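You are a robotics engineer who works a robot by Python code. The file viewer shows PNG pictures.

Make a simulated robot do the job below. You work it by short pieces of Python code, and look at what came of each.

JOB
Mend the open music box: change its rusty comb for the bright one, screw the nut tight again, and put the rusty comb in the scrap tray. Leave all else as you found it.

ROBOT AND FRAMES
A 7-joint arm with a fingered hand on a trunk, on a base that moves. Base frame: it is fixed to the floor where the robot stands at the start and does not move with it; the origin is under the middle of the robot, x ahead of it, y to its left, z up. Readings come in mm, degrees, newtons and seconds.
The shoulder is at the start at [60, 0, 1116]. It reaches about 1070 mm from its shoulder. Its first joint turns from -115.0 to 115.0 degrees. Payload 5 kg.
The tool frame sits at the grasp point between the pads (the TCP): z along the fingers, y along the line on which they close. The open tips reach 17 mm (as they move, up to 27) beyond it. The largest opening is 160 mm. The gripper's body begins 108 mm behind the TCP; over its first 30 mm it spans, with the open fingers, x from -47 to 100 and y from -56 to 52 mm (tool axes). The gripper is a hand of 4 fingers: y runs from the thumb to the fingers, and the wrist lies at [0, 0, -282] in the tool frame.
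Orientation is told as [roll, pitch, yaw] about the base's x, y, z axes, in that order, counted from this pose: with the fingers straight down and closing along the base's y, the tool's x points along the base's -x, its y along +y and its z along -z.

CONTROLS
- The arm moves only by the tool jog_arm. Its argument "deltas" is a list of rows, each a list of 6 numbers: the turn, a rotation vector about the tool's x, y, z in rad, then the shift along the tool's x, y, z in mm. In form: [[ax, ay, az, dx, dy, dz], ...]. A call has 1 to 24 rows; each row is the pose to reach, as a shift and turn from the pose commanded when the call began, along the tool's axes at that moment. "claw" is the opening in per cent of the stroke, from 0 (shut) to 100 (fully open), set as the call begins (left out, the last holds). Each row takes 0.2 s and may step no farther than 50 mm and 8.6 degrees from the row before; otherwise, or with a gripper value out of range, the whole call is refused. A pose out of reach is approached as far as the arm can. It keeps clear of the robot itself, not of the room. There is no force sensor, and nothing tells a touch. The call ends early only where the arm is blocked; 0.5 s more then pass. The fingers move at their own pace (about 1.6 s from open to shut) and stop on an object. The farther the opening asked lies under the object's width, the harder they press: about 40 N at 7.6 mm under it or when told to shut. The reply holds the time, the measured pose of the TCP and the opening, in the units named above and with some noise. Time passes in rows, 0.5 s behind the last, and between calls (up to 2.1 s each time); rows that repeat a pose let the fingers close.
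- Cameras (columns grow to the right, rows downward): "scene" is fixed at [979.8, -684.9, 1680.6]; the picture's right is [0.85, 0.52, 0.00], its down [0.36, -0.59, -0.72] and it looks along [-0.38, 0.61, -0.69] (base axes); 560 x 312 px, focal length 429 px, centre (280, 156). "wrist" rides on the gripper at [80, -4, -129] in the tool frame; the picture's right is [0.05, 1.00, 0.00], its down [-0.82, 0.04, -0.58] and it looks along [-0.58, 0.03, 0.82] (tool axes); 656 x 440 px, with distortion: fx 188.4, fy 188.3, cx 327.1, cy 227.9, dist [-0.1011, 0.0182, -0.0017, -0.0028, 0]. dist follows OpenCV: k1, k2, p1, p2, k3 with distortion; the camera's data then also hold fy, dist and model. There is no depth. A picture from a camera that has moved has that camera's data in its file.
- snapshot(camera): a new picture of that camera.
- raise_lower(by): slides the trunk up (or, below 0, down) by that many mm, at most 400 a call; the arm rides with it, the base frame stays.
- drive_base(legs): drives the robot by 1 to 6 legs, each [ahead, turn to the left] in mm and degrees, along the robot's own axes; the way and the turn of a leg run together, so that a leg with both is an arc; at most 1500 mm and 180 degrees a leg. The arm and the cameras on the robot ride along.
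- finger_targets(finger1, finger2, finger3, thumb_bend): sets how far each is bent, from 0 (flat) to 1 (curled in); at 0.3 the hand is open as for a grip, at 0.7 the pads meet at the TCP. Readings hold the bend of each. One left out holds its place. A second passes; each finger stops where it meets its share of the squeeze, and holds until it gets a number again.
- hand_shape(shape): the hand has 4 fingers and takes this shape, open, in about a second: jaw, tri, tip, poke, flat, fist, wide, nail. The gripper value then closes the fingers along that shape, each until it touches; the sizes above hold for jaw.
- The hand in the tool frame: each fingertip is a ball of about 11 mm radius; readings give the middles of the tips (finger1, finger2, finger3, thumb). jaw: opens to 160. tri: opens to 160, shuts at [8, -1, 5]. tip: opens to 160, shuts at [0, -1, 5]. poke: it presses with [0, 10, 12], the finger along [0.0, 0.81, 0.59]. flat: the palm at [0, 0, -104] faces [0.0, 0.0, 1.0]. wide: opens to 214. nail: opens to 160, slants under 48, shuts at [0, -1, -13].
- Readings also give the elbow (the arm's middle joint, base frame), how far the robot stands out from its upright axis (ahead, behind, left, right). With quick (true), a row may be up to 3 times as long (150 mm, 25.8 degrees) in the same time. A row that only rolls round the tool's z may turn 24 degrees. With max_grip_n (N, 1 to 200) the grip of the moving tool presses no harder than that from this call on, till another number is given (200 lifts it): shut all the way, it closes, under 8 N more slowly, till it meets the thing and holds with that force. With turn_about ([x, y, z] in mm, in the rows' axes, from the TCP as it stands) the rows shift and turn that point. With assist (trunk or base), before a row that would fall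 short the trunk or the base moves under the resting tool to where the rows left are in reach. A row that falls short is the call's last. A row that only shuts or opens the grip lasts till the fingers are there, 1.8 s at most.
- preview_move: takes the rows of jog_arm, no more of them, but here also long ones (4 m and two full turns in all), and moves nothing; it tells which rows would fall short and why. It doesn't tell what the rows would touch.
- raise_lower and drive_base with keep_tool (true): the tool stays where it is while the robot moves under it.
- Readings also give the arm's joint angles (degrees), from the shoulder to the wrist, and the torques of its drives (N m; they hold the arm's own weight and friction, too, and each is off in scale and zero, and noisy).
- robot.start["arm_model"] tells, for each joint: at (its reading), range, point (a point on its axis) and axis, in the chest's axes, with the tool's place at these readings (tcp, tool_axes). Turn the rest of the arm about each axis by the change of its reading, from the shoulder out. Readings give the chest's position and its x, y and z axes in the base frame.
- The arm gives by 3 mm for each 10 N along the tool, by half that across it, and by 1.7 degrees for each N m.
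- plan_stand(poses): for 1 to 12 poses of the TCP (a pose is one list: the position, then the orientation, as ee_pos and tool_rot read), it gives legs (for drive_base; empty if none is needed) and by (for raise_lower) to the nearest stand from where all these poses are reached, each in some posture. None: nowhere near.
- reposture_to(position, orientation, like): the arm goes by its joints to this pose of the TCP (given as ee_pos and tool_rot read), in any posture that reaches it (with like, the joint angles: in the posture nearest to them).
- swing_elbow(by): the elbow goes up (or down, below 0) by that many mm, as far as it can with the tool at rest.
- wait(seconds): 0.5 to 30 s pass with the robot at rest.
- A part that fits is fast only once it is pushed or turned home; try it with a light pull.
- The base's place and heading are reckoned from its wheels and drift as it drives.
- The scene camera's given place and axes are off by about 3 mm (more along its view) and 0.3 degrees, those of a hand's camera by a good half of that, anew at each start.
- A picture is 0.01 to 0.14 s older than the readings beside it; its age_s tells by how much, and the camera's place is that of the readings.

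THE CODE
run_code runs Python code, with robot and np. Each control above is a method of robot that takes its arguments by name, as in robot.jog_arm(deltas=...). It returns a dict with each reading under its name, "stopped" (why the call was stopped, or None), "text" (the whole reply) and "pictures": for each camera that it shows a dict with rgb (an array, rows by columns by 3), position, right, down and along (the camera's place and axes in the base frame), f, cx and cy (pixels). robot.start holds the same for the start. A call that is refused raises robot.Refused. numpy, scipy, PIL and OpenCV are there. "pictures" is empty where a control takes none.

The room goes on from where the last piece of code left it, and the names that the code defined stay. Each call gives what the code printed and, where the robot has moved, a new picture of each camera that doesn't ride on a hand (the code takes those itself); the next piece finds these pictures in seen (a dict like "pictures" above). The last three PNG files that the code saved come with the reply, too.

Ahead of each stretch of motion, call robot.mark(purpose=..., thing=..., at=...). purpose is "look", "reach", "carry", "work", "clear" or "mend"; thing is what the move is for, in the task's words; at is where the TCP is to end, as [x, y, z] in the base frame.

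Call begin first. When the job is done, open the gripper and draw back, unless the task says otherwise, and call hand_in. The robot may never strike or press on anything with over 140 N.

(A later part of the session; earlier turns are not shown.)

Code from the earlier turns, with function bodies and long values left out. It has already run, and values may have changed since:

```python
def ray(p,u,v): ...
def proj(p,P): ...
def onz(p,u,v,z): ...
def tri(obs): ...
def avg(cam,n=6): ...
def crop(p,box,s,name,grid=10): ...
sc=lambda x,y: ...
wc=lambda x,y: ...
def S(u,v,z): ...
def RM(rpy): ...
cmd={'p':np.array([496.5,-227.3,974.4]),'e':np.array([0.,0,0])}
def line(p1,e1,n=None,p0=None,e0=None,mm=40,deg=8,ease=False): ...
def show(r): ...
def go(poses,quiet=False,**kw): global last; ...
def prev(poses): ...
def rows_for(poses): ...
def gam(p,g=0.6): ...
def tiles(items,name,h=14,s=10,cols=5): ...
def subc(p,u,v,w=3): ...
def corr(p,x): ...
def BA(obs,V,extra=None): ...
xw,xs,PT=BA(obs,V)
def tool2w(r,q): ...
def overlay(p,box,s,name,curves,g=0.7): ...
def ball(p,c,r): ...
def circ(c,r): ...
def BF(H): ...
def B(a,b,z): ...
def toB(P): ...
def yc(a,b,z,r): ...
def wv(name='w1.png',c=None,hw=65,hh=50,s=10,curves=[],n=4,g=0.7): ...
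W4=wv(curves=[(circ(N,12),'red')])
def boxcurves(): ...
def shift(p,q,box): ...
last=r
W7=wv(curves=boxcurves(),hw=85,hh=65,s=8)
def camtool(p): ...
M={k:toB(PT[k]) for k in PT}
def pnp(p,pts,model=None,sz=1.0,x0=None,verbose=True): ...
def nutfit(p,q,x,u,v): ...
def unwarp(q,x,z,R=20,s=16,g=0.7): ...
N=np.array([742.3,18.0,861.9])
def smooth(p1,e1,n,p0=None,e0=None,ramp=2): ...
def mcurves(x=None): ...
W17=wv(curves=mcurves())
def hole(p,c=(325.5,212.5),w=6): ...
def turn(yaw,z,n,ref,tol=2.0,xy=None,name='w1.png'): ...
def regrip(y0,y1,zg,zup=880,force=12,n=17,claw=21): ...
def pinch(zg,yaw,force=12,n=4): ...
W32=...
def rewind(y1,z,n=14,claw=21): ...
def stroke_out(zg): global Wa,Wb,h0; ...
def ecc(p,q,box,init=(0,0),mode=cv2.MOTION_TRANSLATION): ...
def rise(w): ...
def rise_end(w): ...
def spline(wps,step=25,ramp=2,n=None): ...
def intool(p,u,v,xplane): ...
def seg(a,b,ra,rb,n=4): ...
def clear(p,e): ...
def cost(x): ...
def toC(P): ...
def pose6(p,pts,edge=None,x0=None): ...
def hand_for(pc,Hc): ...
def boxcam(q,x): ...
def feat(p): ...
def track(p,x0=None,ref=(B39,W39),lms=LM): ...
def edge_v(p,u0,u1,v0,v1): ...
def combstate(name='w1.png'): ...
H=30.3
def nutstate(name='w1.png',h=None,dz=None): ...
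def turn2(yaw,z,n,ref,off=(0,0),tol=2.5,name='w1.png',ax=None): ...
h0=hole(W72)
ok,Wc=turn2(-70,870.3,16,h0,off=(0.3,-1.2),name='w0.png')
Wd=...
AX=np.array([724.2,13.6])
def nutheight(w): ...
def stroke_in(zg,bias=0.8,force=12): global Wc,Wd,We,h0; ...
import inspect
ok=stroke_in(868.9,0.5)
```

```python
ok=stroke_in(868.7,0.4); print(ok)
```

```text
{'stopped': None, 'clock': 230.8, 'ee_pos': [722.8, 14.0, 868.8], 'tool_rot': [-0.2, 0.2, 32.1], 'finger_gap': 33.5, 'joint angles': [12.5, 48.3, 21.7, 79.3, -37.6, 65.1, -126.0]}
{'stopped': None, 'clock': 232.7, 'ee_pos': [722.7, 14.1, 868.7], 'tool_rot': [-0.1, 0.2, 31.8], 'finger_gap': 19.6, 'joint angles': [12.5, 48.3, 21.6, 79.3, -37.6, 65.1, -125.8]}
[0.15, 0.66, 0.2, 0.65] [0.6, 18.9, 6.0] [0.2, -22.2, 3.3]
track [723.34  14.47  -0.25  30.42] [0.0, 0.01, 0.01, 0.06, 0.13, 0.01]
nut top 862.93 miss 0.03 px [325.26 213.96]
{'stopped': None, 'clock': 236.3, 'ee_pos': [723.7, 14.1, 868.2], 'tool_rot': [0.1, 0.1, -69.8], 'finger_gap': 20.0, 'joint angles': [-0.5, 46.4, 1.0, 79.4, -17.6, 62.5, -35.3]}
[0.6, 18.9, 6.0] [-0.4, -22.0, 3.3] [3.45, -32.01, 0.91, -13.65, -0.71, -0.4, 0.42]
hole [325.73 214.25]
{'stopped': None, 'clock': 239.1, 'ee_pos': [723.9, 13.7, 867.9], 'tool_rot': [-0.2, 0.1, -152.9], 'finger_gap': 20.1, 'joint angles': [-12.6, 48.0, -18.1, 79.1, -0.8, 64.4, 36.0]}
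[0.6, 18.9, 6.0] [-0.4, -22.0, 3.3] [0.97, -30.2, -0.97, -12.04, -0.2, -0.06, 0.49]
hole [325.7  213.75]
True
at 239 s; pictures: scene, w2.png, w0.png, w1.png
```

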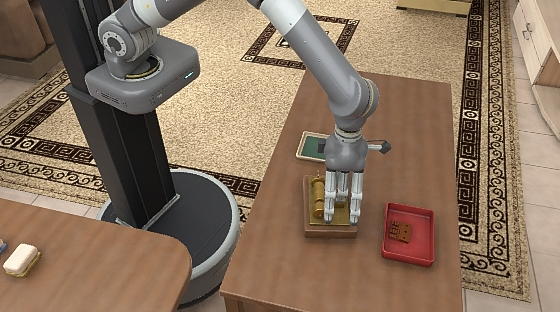

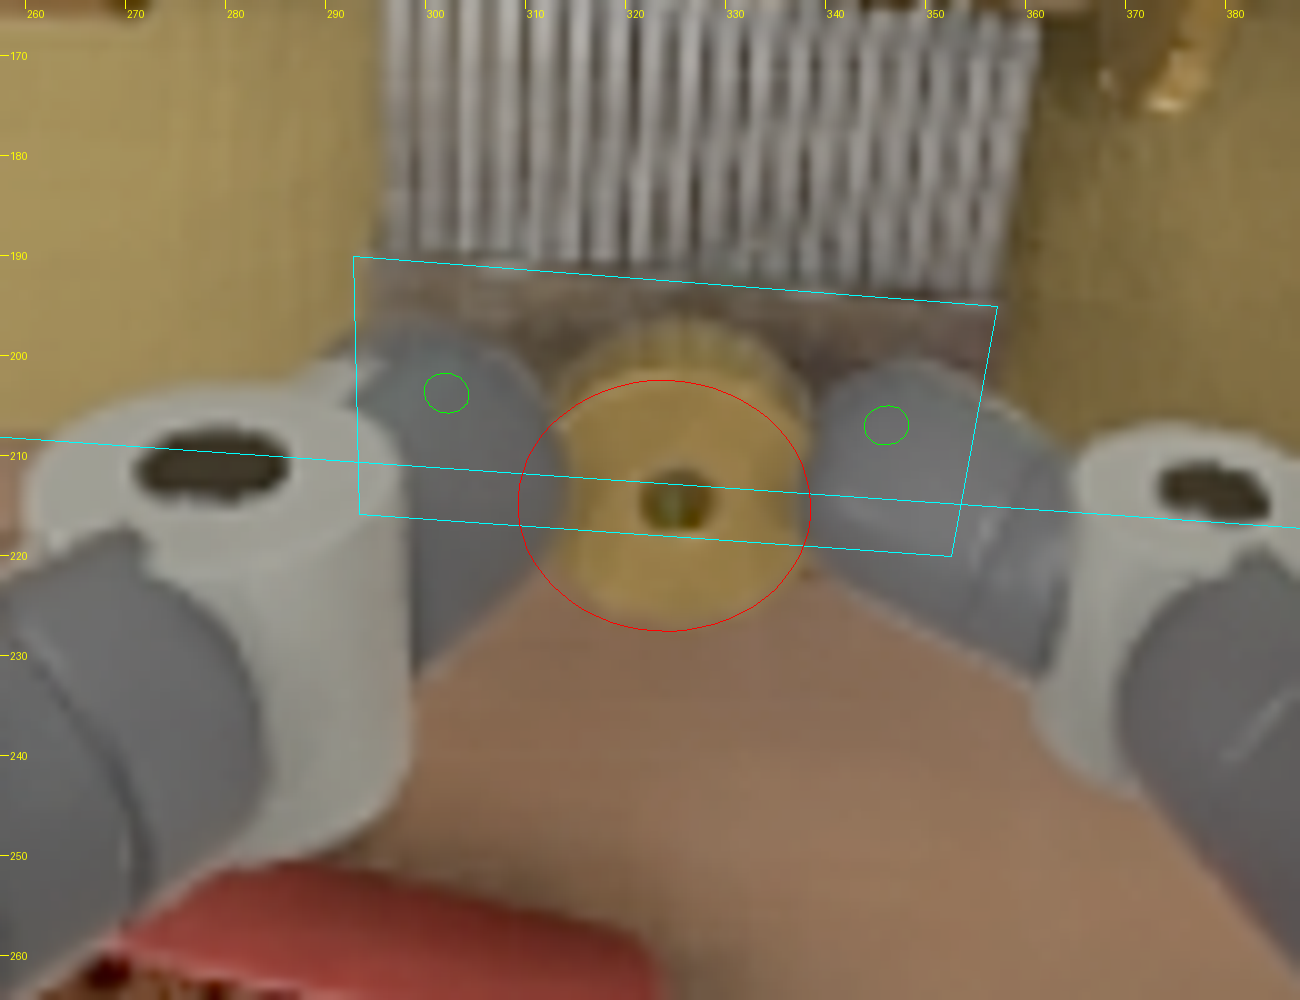

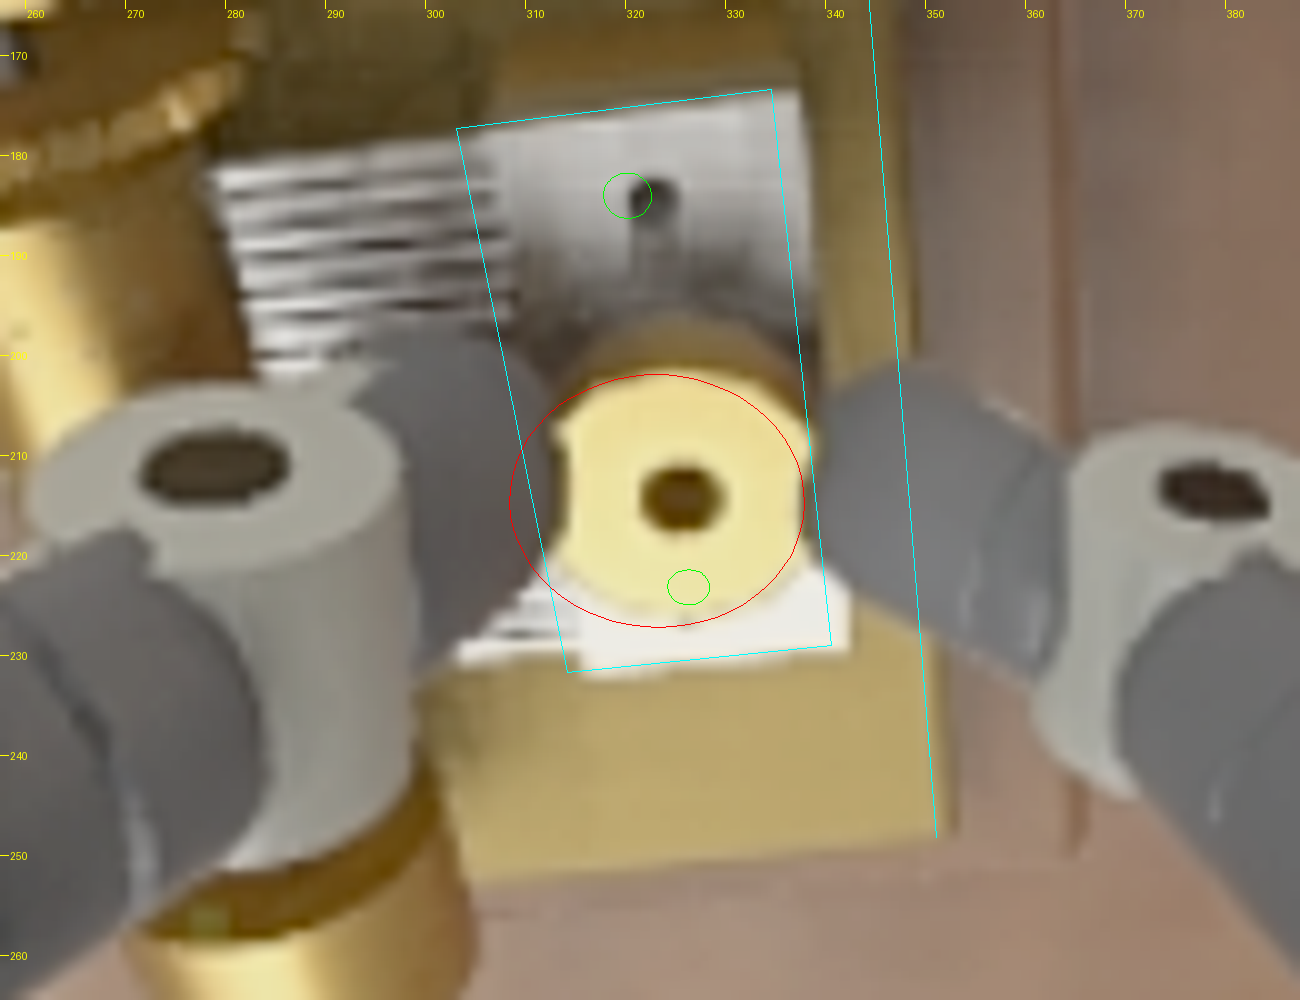

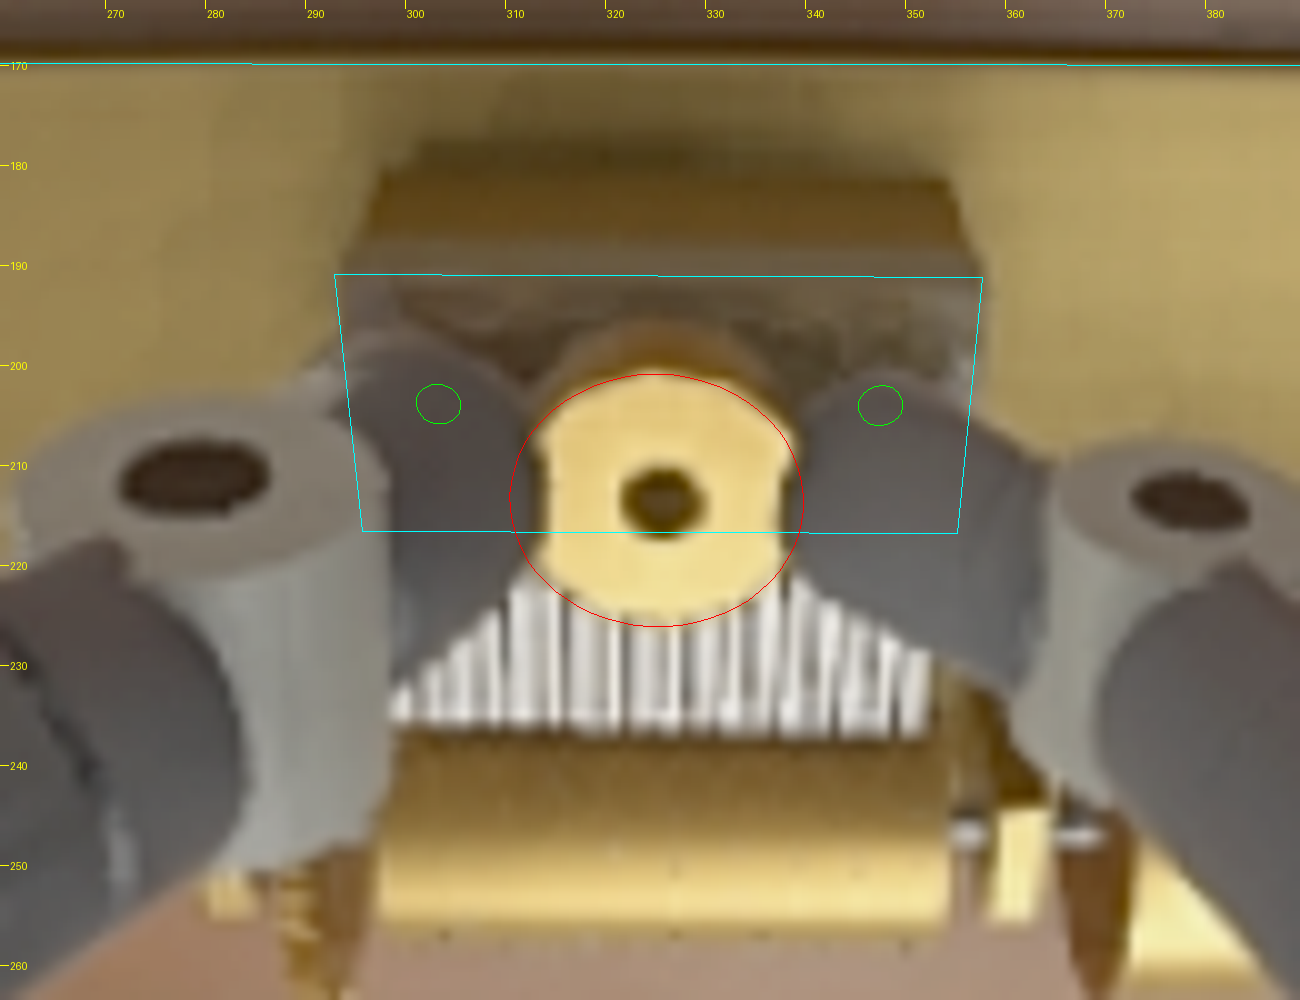

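```python
def tq(n=6):
    v=[]
    for i in range(n):
        s=robot.snapshot(camera='wrist'); v.append(s['joint torques'][6])
    return np.mean(v),np.std(v)
def stroke_chk(zg,zs,ys,force=12,lim=0.56):
    global We,Wc,h0
    rewind(32,zg+0.5); pinch(zg,32,force=force)
    We=wv('w2.png',curves=mcurves()); z,h0,xb=nutheight(We)
    if abs(h0[0]-325.7)>3 or not 209.5<h0[1]<216: return False
    robot.mark(purpose='work',thing='nut',at=[N[0],N[1],zs[-1]])
    off=(0,(h0[0]-326)*0.4)
    for i,(y,zz) in enumerate(zip(ys,zs)):
        n=int(np.ceil(abs(y-cmd['e'][2])/6.8))+2
        ok,Wc=turn2(y,zz,n,h0,off=off,name='w%d.png'%(i%2),tol=3)
        t=last['joint torques'][6]
        if not ok or t>lim: print('halt',ok,t); return False
    return True
ok=stroke_chk(868.6,[868.0,868.2],[-70,-153]); print(ok)
```

```text
{'stopped': None, 'clock': 242.9, 'ee_pos': [720.9, 13.2, 870.0], 'tool_rot': [0.1, 0.2, 31.9], 'finger_gap': 33.9, 'joint angles': [12.8, 48.4, 22.1, 79.3, -37.7, 65.3, -125.9]}
{'stopped': None, 'clock': 244.1, 'ee_pos': [723.3, 13.7, 868.4], 'tool_rot': [0.2, 0.2, 31.7], 'finger_gap': 20.5, 'joint angles': [12.6, 48.8, 22.0, 78.7, -37.8, 65.5, -125.9]}
[0.05, 0.66, 0.04, 0.65] [-0.6, 19.9, 6.5] [0.2, -22.0, 3.8]
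track [724.56  15.37   0.83  30.36] [0.0, 0.02, 0.01, 0.07, 0.1, 0.01]
nut top 862.22 miss 0.2 px [326.28 212.15]
{'stopped': None, 'clock': 247.8, 'ee_pos': [724.5, 13.5, 867.9], 'tool_rot': [0.1, -0.1, -69.9], 'finger_gap': 20.6, 'joint angles': [-0.4, 46.4, 1.2, 79.5, -17.9, 62.3, -34.9]}
[-0.1, 18.9, 6.1] [0.3, -22.0, 2.9] [0.43, -30.86, 2.71, -10.52, 0.14, 0.69, 0.42]
hole [325.56 213.48]
{'stopped': None, 'clock': 251.1, 'ee_pos': [724.5, 13.0, 868.2], 'tool_rot': [0.1, 0.5, -153.0], 'finger_gap': 13.5, 'joint angles': [-12.6, 47.8, -18.0, 79.2, -0.9, 63.9, 36.5]}
[0.7, 14.3, 5.4] [0.3, -15.3, 2.5] [1.57, -29.16, -1.37, -7.95, -0.91, 1.99, 0.53]
hole [325.59 212.13]
halt False 0.53
False
at 251 s; pictures: scene, w2.png, w0.png, w1.png
```

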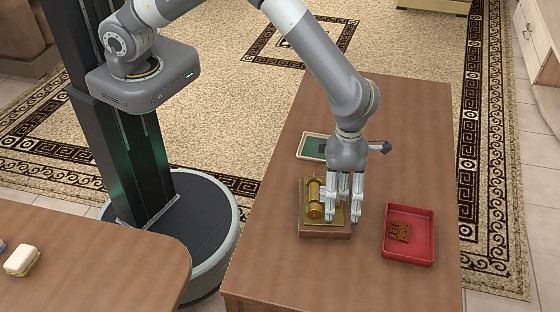

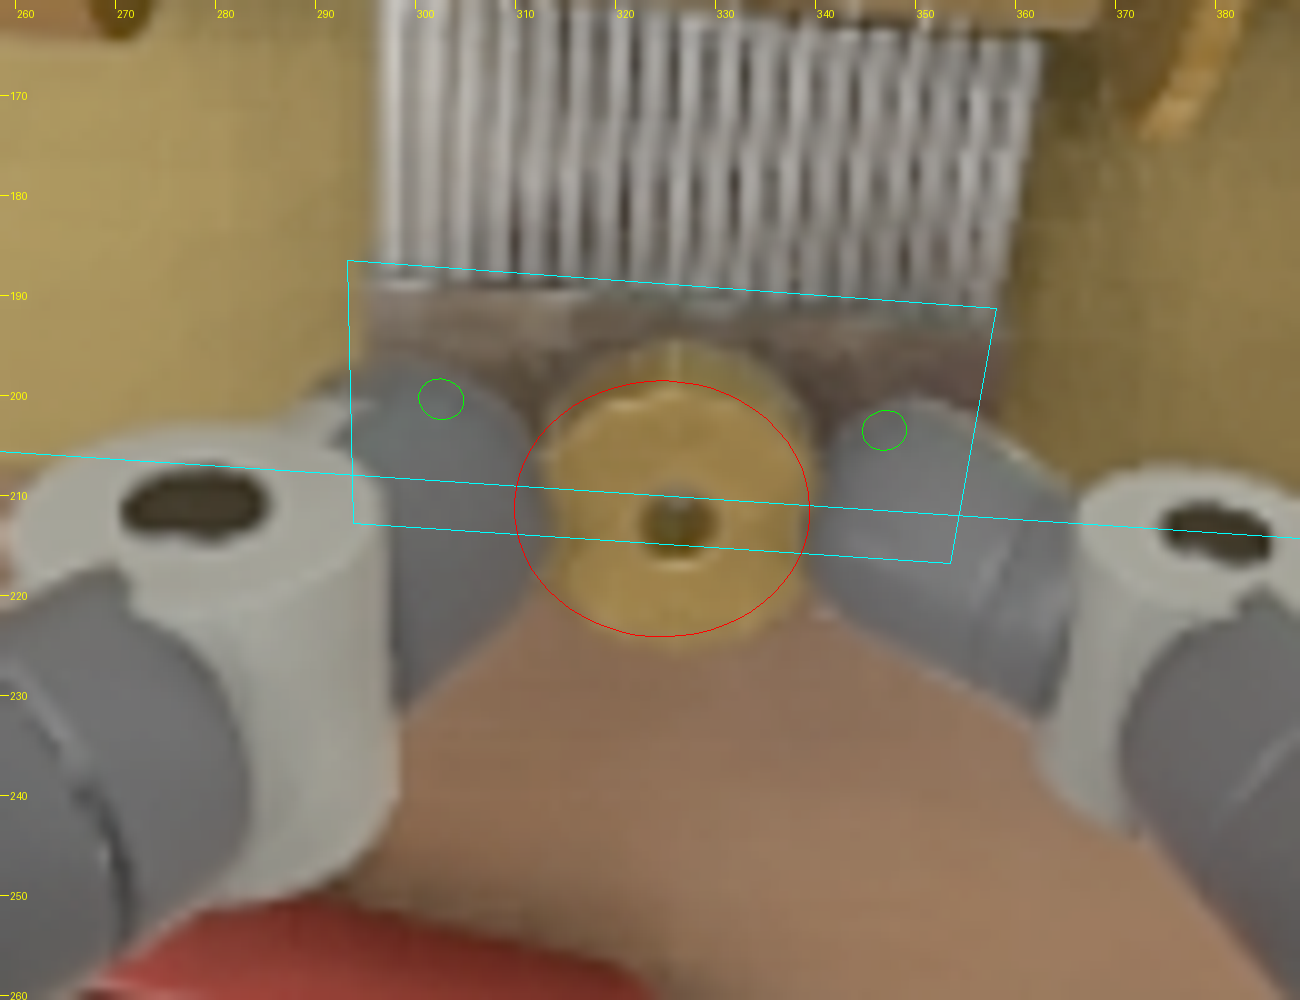

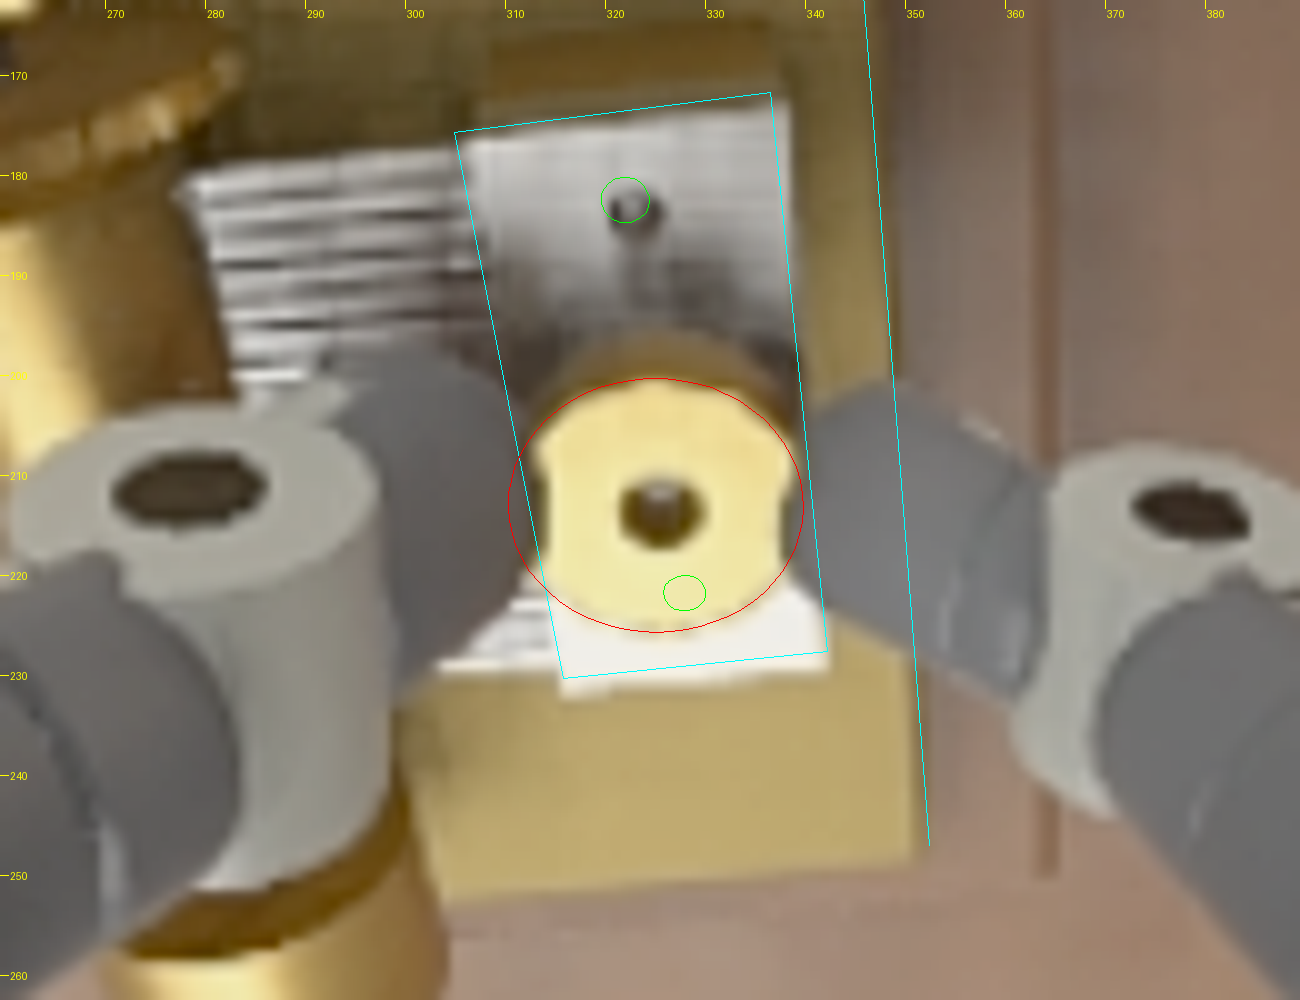

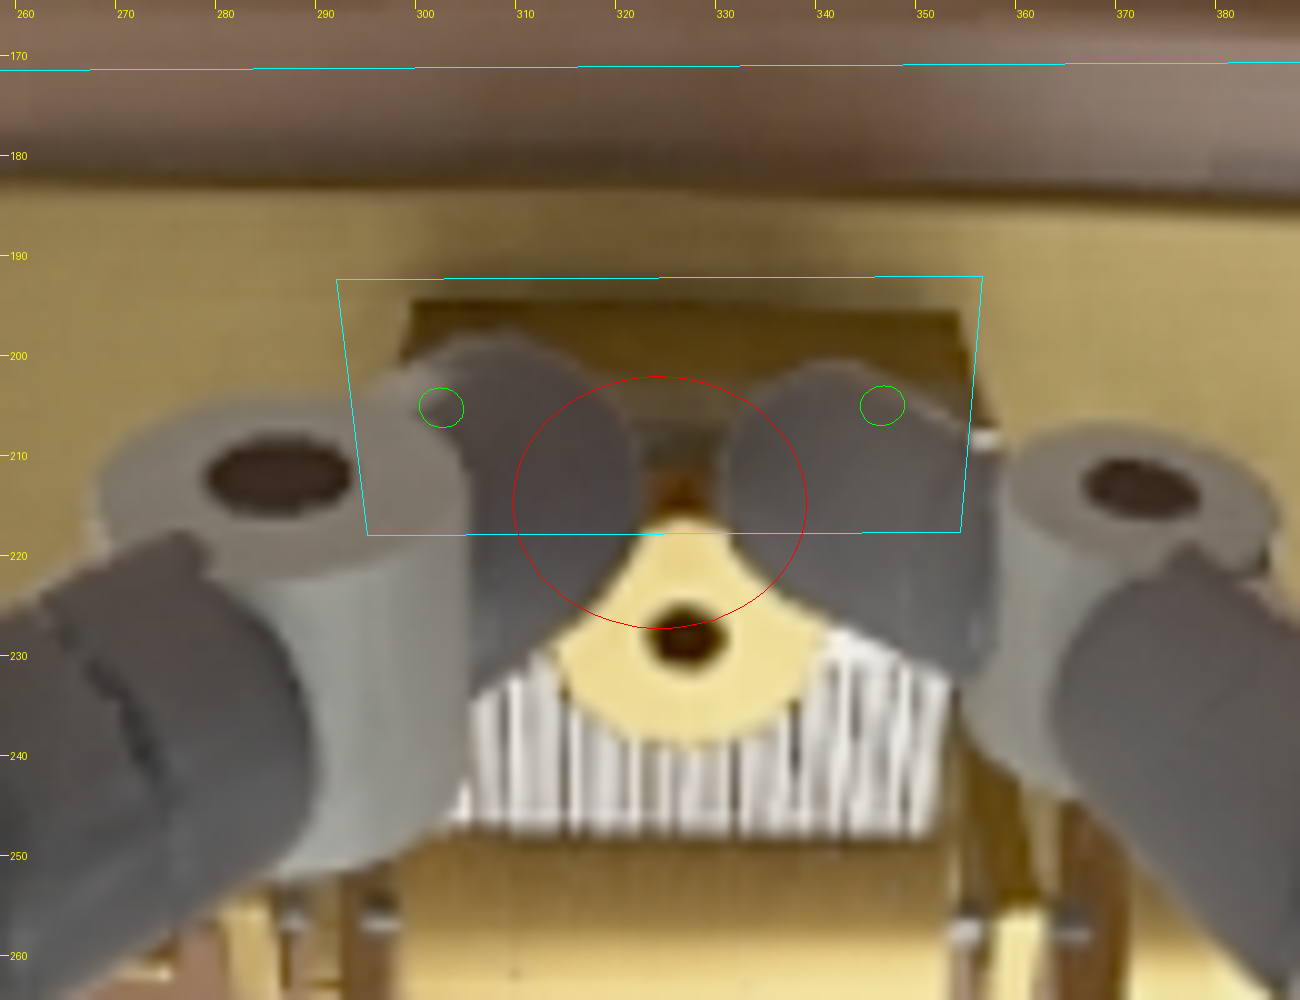

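```python
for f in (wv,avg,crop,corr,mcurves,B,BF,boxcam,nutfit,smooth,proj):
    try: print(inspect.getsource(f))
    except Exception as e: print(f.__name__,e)
print(N,AX,H,xw)
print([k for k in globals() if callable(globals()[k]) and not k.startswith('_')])
w=avg('wrist',4)
from PIL import Image
Image.fromarray(w['rgb'].astype(np.uint8)).resize((1312,880),Image.BICUBIC).save('full.png')
print(tq())
```

```text
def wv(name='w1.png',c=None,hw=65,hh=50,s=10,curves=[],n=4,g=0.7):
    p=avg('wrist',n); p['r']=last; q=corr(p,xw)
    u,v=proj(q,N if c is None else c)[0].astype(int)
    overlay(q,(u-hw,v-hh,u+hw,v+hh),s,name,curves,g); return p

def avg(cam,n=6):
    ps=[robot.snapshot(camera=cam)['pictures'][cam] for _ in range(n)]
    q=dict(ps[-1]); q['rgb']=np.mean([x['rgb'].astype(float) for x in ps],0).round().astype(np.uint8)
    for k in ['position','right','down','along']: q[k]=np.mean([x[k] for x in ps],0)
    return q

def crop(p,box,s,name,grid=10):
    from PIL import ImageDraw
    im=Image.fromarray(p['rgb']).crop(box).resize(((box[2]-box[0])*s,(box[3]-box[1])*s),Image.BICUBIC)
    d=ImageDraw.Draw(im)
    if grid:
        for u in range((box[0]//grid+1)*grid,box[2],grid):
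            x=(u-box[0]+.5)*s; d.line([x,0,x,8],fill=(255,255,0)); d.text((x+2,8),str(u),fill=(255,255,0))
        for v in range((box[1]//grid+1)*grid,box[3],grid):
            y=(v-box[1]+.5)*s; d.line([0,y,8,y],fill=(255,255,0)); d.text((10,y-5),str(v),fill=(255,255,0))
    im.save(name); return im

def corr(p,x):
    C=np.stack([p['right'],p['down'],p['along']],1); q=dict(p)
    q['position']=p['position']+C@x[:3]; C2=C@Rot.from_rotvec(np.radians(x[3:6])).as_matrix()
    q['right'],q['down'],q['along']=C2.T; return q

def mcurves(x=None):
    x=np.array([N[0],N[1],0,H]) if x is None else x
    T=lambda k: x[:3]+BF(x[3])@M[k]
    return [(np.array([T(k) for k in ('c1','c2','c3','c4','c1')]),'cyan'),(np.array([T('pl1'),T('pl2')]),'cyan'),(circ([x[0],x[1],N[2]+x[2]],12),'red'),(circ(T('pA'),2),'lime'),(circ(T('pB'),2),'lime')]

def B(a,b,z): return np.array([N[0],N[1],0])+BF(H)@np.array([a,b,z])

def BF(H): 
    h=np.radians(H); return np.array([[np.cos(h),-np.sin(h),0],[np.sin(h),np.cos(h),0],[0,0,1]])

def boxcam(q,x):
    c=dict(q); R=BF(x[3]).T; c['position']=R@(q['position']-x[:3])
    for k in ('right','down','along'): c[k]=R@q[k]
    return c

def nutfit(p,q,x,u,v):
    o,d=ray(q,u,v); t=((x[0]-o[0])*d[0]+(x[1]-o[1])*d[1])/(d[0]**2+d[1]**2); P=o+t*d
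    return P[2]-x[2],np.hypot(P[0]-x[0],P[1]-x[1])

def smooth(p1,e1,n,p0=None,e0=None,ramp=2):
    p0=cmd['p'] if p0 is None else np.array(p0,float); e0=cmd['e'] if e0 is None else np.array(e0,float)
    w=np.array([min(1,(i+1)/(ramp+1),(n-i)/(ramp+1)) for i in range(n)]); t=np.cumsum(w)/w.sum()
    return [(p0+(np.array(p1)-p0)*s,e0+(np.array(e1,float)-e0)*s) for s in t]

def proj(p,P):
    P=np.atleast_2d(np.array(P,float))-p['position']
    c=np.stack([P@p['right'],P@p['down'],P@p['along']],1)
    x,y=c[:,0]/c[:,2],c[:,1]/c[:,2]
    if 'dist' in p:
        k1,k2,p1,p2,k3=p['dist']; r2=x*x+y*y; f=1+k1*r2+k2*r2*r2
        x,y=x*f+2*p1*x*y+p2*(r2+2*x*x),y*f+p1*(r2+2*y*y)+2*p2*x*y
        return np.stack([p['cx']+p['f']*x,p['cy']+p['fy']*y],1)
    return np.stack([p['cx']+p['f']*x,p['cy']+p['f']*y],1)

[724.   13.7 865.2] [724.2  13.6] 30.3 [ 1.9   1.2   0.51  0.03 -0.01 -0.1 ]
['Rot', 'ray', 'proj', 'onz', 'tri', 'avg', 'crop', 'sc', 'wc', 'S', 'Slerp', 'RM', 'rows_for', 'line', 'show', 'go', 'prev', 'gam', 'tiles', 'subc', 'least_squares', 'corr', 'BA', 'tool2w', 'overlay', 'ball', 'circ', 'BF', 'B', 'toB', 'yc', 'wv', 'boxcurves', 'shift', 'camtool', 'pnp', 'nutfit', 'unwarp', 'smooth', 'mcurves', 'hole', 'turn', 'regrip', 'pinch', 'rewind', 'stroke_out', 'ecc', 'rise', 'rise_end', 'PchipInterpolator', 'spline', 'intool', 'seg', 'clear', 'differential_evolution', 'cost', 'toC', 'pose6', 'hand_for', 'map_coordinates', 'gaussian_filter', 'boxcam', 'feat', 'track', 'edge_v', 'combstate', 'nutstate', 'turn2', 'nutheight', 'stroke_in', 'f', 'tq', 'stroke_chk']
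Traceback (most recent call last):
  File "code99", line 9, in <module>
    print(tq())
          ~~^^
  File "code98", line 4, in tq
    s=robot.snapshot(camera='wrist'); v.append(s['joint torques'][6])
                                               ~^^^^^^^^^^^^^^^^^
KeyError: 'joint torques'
at 251 s; pictures: full.png
```

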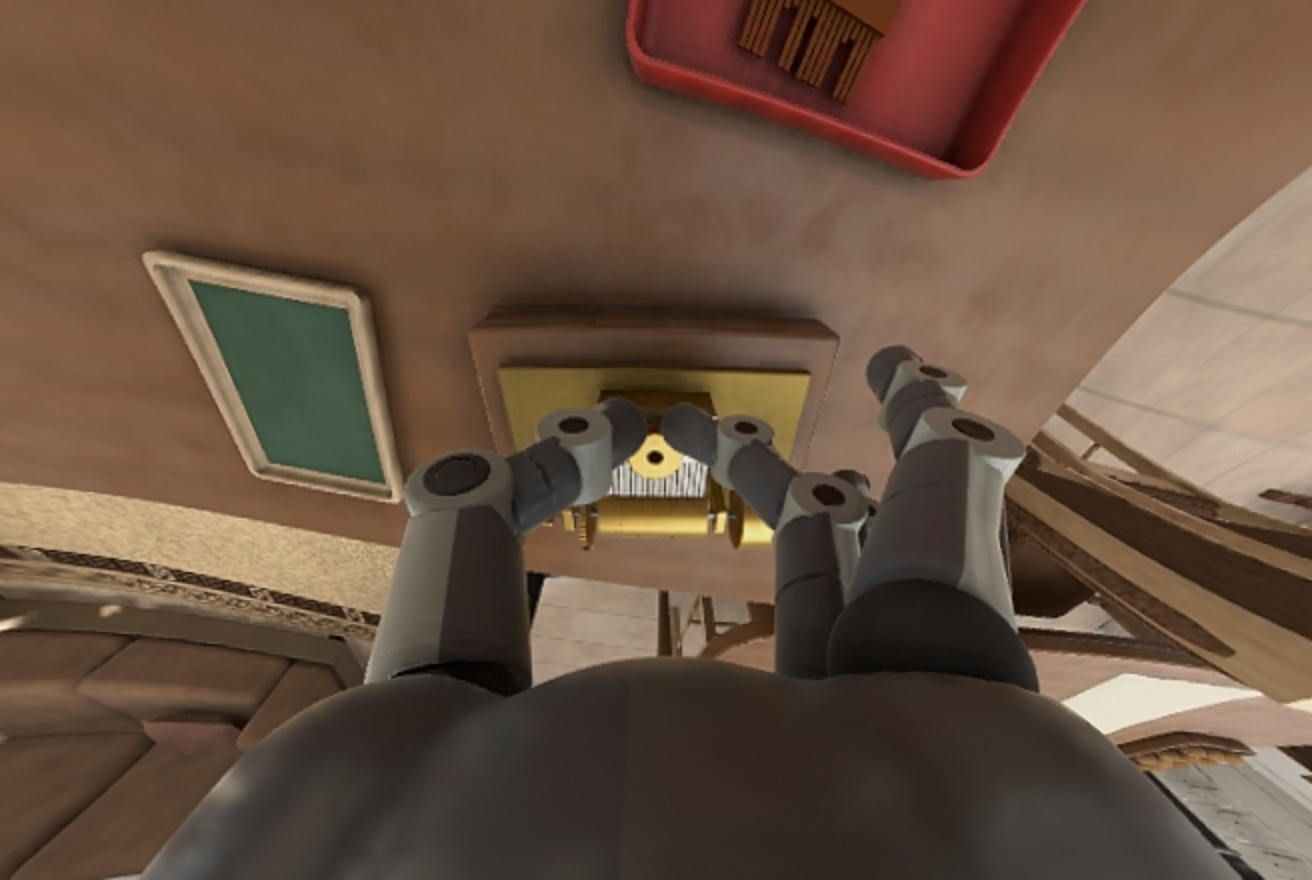

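```python
w=avg('wrist',8); q=corr(w,xw)
h=hole(w,(326.8,228),w=5); print(h)
Pn=onz(q,h[0],h[1],861.7); print(Pn)
print(M)
xs=np.array([Pn[0],Pn[1],0,30.3])
overlay(q,(262,170,392,270),10,'w1.png',mcurves(xs),0.7)
s=avg('scene',6); crop(s,(280,120,400,250),8,'s.png')
print(robot.snapshot(camera='wrist').keys())
```

```text
[327.06 228.28]
[711.67   4.15 861.7 ]
{'nut': array([  0.  ,   0.  , 861.26]), 'c1': array([ 12.9,  27.7, 848.4]), 'c2': array([ 12.9, -27.7, 848.4]), 'c3': array([-12.9, -27.7, 848.4]), 'c4': array([-12.9,  27.7, 848.4]), 'pA': array([  0. ,  19.8, 847.6]), 'pB': array([  0. , -19.8, 847.6]), 'pl1': array([ 23.13,  78.91, 820.81]), 'pl2': array([ 23.44, -78.44, 820.78]), 'pl3': array([-74.8, -78.5, 820.8]), 'hole': array([-58.95, 230.24, 791.44]), 'b1': array([-44.96, 201.15, 791.81]), 'b2': array([-45.73, 258.8 , 790.82])}
dict_keys(['stopped', 'text', 'taken', 'pictures'])
at 251 s; pictures: w1.png, s.png
```

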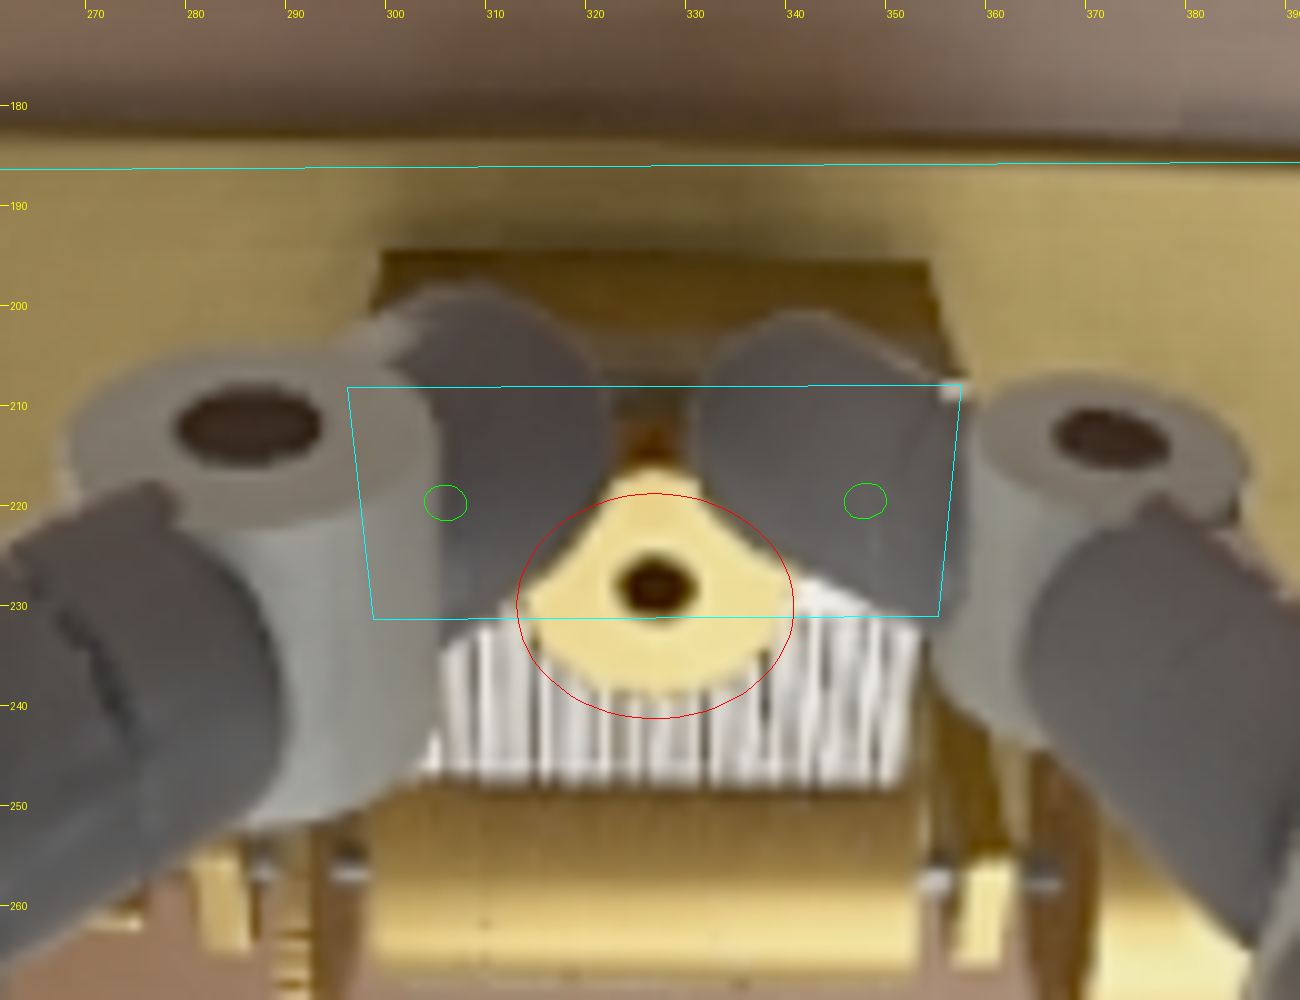

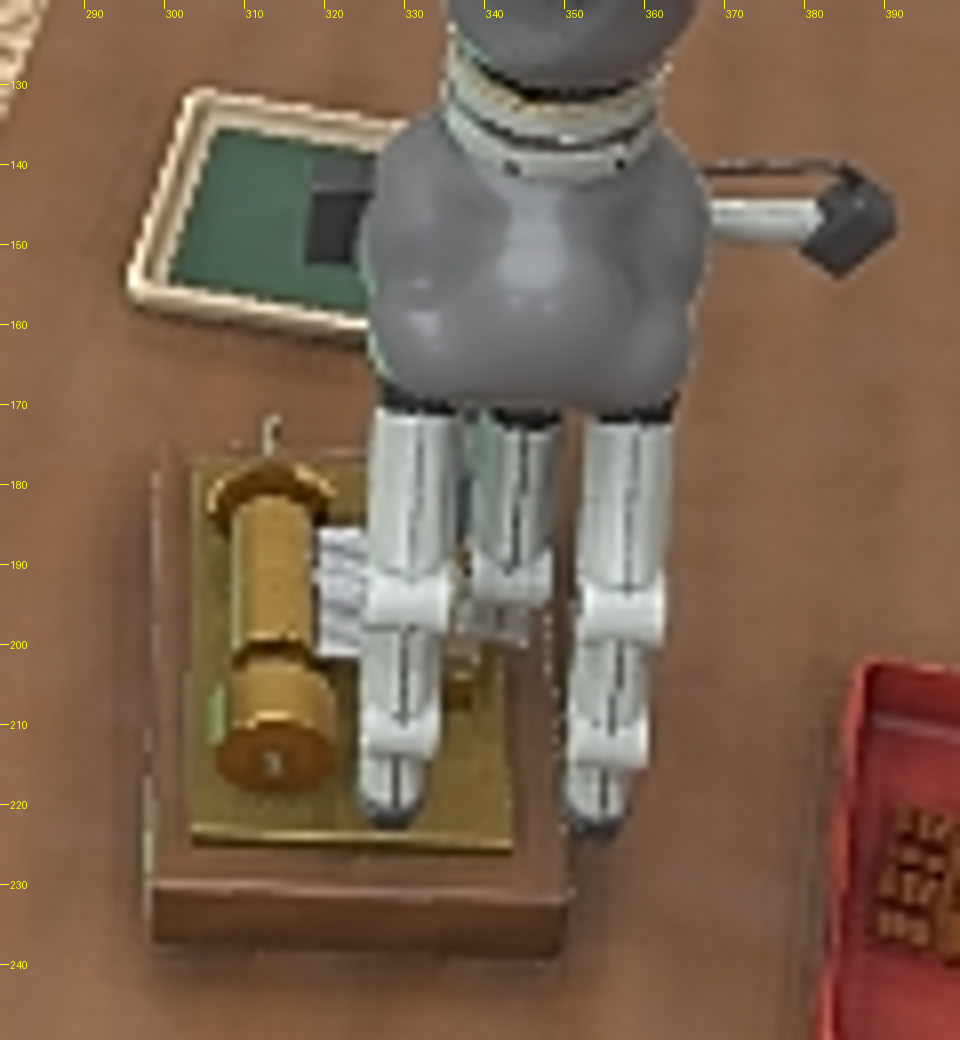

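```python
N=np.array([712.2,4.4,861.7]); AX=np.array([712.4,4.3]); H=29.2
robot.mark(purpose='mend',thing='nut',at=[N[0],N[1],869.5])
p0=cmd['p'].copy(); y0=cmd['e'][2]
P=[(p0+[0,0,0.8],[0,0,y0])]*3
tg=np.array([N[0]+0.6,N[1]+0.3,869.5])
P+=[(p0+[0,0,0.8]+(tg-p0-[0,0,0.8])*s,[0,0,y0+dy]) for s,dy in ((0.3,0),(0.7,2),(1,7))]
P+=smooth(tg,[0,0,10],11,p0=tg,e0=[0,0,y0+7],ramp=2)
r=go(P,claw=21)
Wm=wv('w2.png',curves=mcurves(),n=8)
print(hole(Wm,(325.5,212.5)))
z,h0,xb=nutheight(Wm)
```

```text
{'stopped': None, 'clock': 255.7, 'ee_pos': [711.6, 2.9, 869.5], 'tool_rot': [0.2, 0.0, 10.1], 'finger_gap': 34.2, 'joint angles': [11.9, 46.3, 18.7, 82.3, -33.6, 62.6, -105.9]}
[326.13 214.1 ]
track [714.35   5.08  -0.06  30.7 ] [0.01, 0.02, 0.03, 0.42, 0.32, 0.02]
nut top 861.98 miss 0.42 px [326.13 214.1 ]
at 256 s; pictures: scene, w2.png
```

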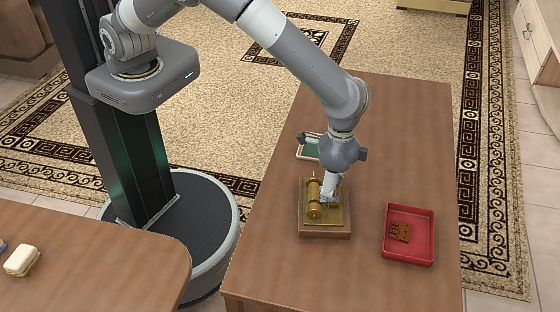

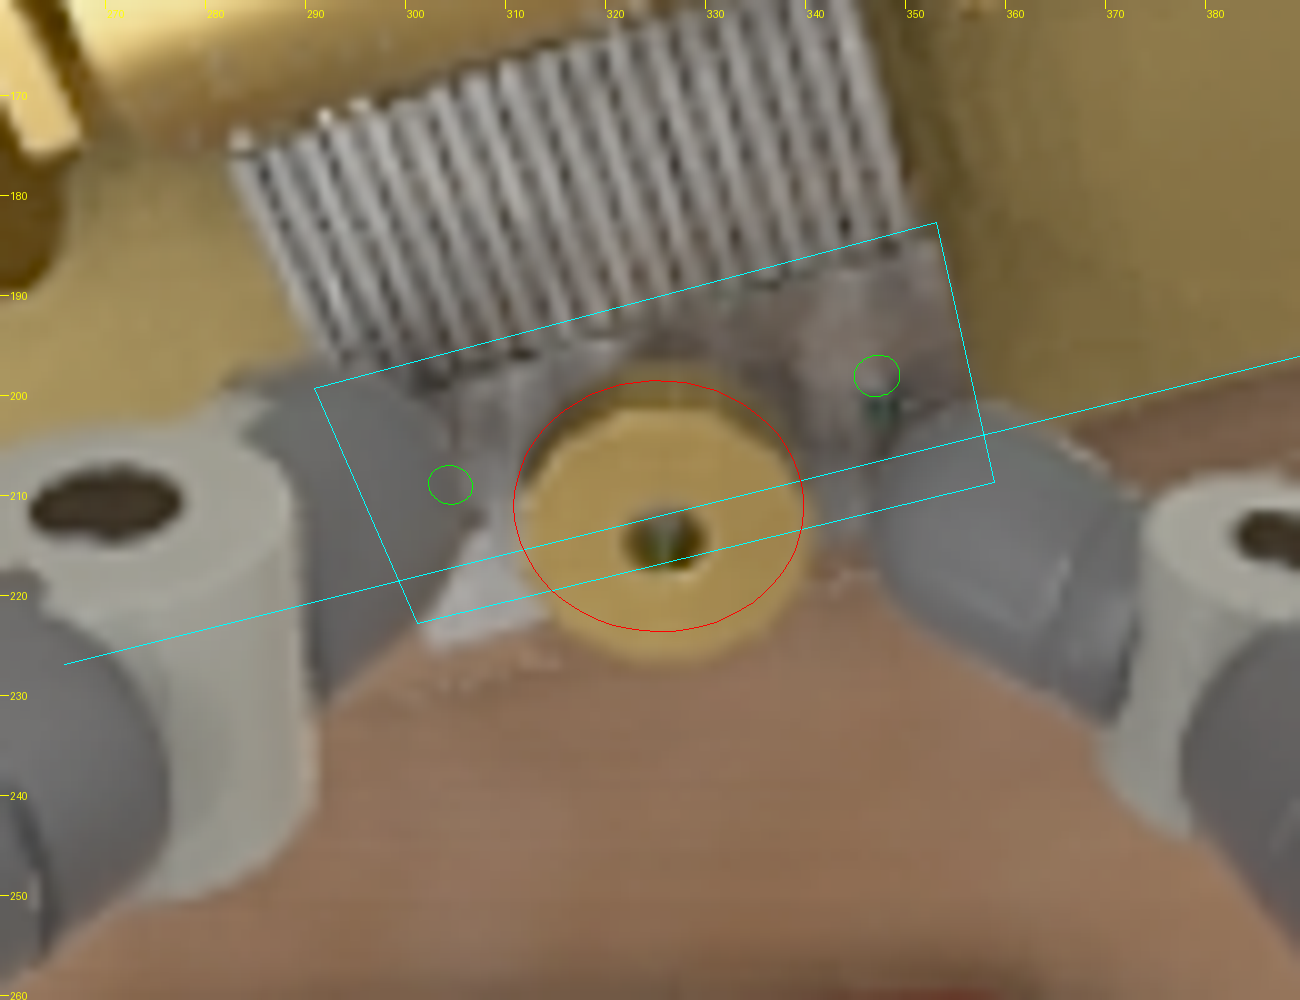

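```python
ws=[(k,v) for k,v in globals().items() if isinstance(v,dict) and 'rgb' in v and 'dist' in v]
def tile(ws,name,hw=24,s=9):
    ims=[]
    for w,c in ws:
        im=crop(gam(w,0.8),(int(c[0])-hw,int(c[1])-hw,int(c[0])+hw,int(c[1])+hw),s,'tmp.jpg',grid=10); ims.append(np.array(im))
    n=len(ims); rows=[np.hstack(ims[i:i+3]) for i in range(0,n,3)]
    Image.fromarray(np.vstack(rows)).save(name)
tile([(W4,(326,212)),(W7,(326,212)),(W17,(326,212)),(W32,(326,212)),(We,(326,212)),(Wm,(326,212))],'t.png')
def nut_in_tool(w,h,zt):
    q=corr(w,xw); R=RM(w['r']['tool_rot']); o,d=ray(q,*h); o=np.array([80,-4,-129.])+R.T@(q['position']-w['position']); d=R.T@d
    return o+d*(zt-o[2])/d[2]
print(nut_in_tool(Wm,h0,7.6), nut_in_tool(We,(326.28,212.15),6.2), nut_in_tool(Wd,(325.7,213.75),5.6))
```

```text
[-3.77  1.09  7.6 ] [-0.86  1.05  6.2 ] [-1.96  1.01  5.6 ]
at 256 s; pictures: t.png
```

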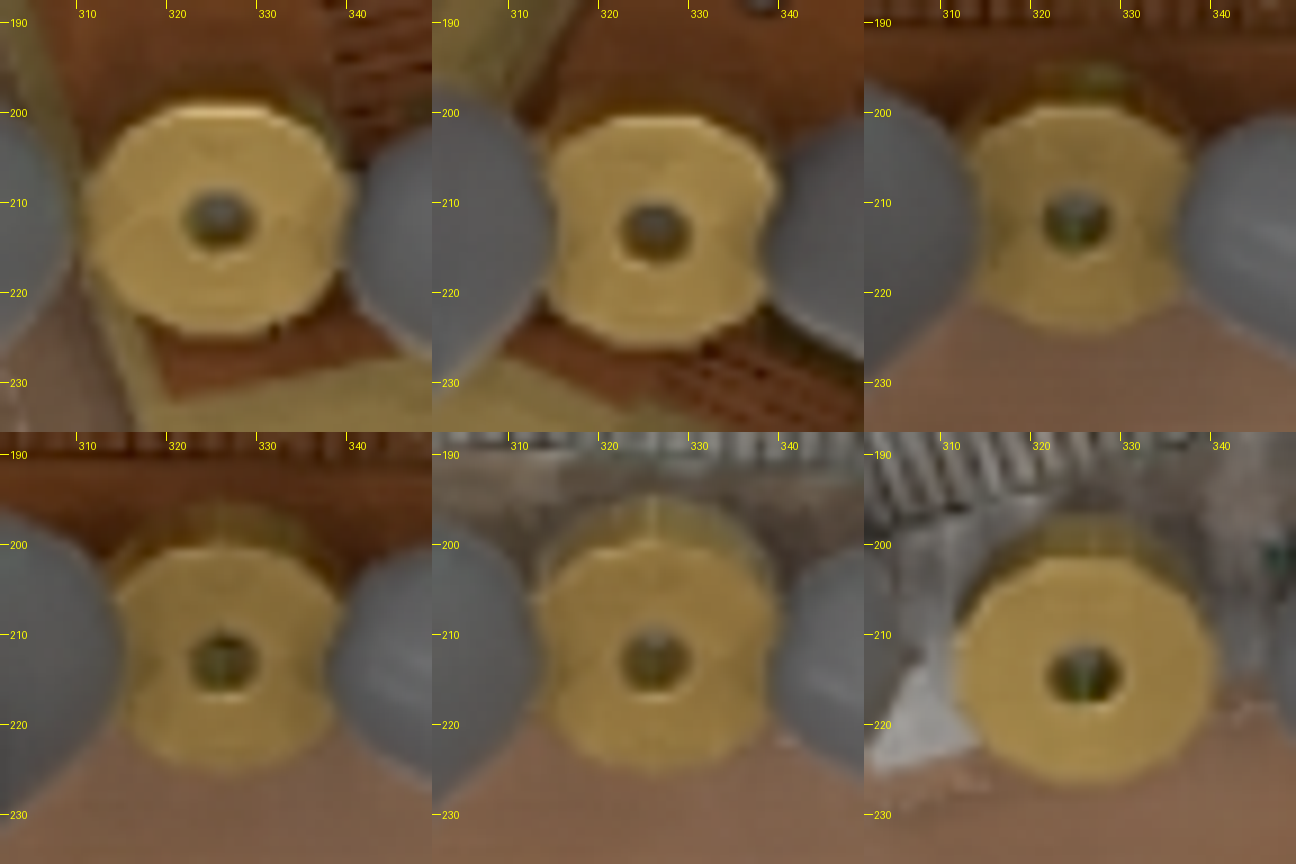

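```python
def ee_from(w):
    C=np.stack([w['right'],w['down'],w['along']],1)
    Ct=np.array([[0.05,1.0,0.0],[-0.82,0.04,-0.58],[-0.58,0.03,0.82]]).T
    return w['position']-RM(w['r']['tool_rot'])@np.array([80,-4,-129.])
print(ee_from(Wm),cmd['p'],ee_from(Wd),ee_from(We))
N=np.array([713.2,4.2,861.8]); AX=np.array([713.3,4.2]); H=30.0
robot.mark(purpose='reach',thing='nut',at=[N[0],N[1],865.8])
r=go(smooth([714.4,4.9,865.8],[3.5,0,2],4,ramp=1))
Wn=wv('w2.png',curves=mcurves(),n=8); h=hole(Wn,(325.5,211.5)); e=ee_from(Wn); print(h,e,nut_in_tool(Wn,h,e[2]-861.8)-[-1.2,1.1,0]); print(r['fingertips'])
```

```text
[711.98   4.01 867.41] [712.8   4.7 869.5] [724.4   14.5  868.15] [724.74  14.49 868.34]
{'stopped': None, 'clock': 256.8, 'ee_pos': [713.6, 2.7, 868.3], 'tool_rot': [3.2, 0.0, 1.9], 'finger_gap': 34.3, 'joint angles': [13.3, 46.9, 18.7, 81.4, -29.9, 62.5, -101.2]}
[327.38 212.08] [714.58   3.74 867.72] [0.53 0.75 5.92]
[[29.1, 122.8, -12.8], [0.3, 26.4, 5.5], [-29.3, 125.0, -15.3], [0.0, -29.0, 4.5]]
at 257 s; pictures: scene, w2.png
```

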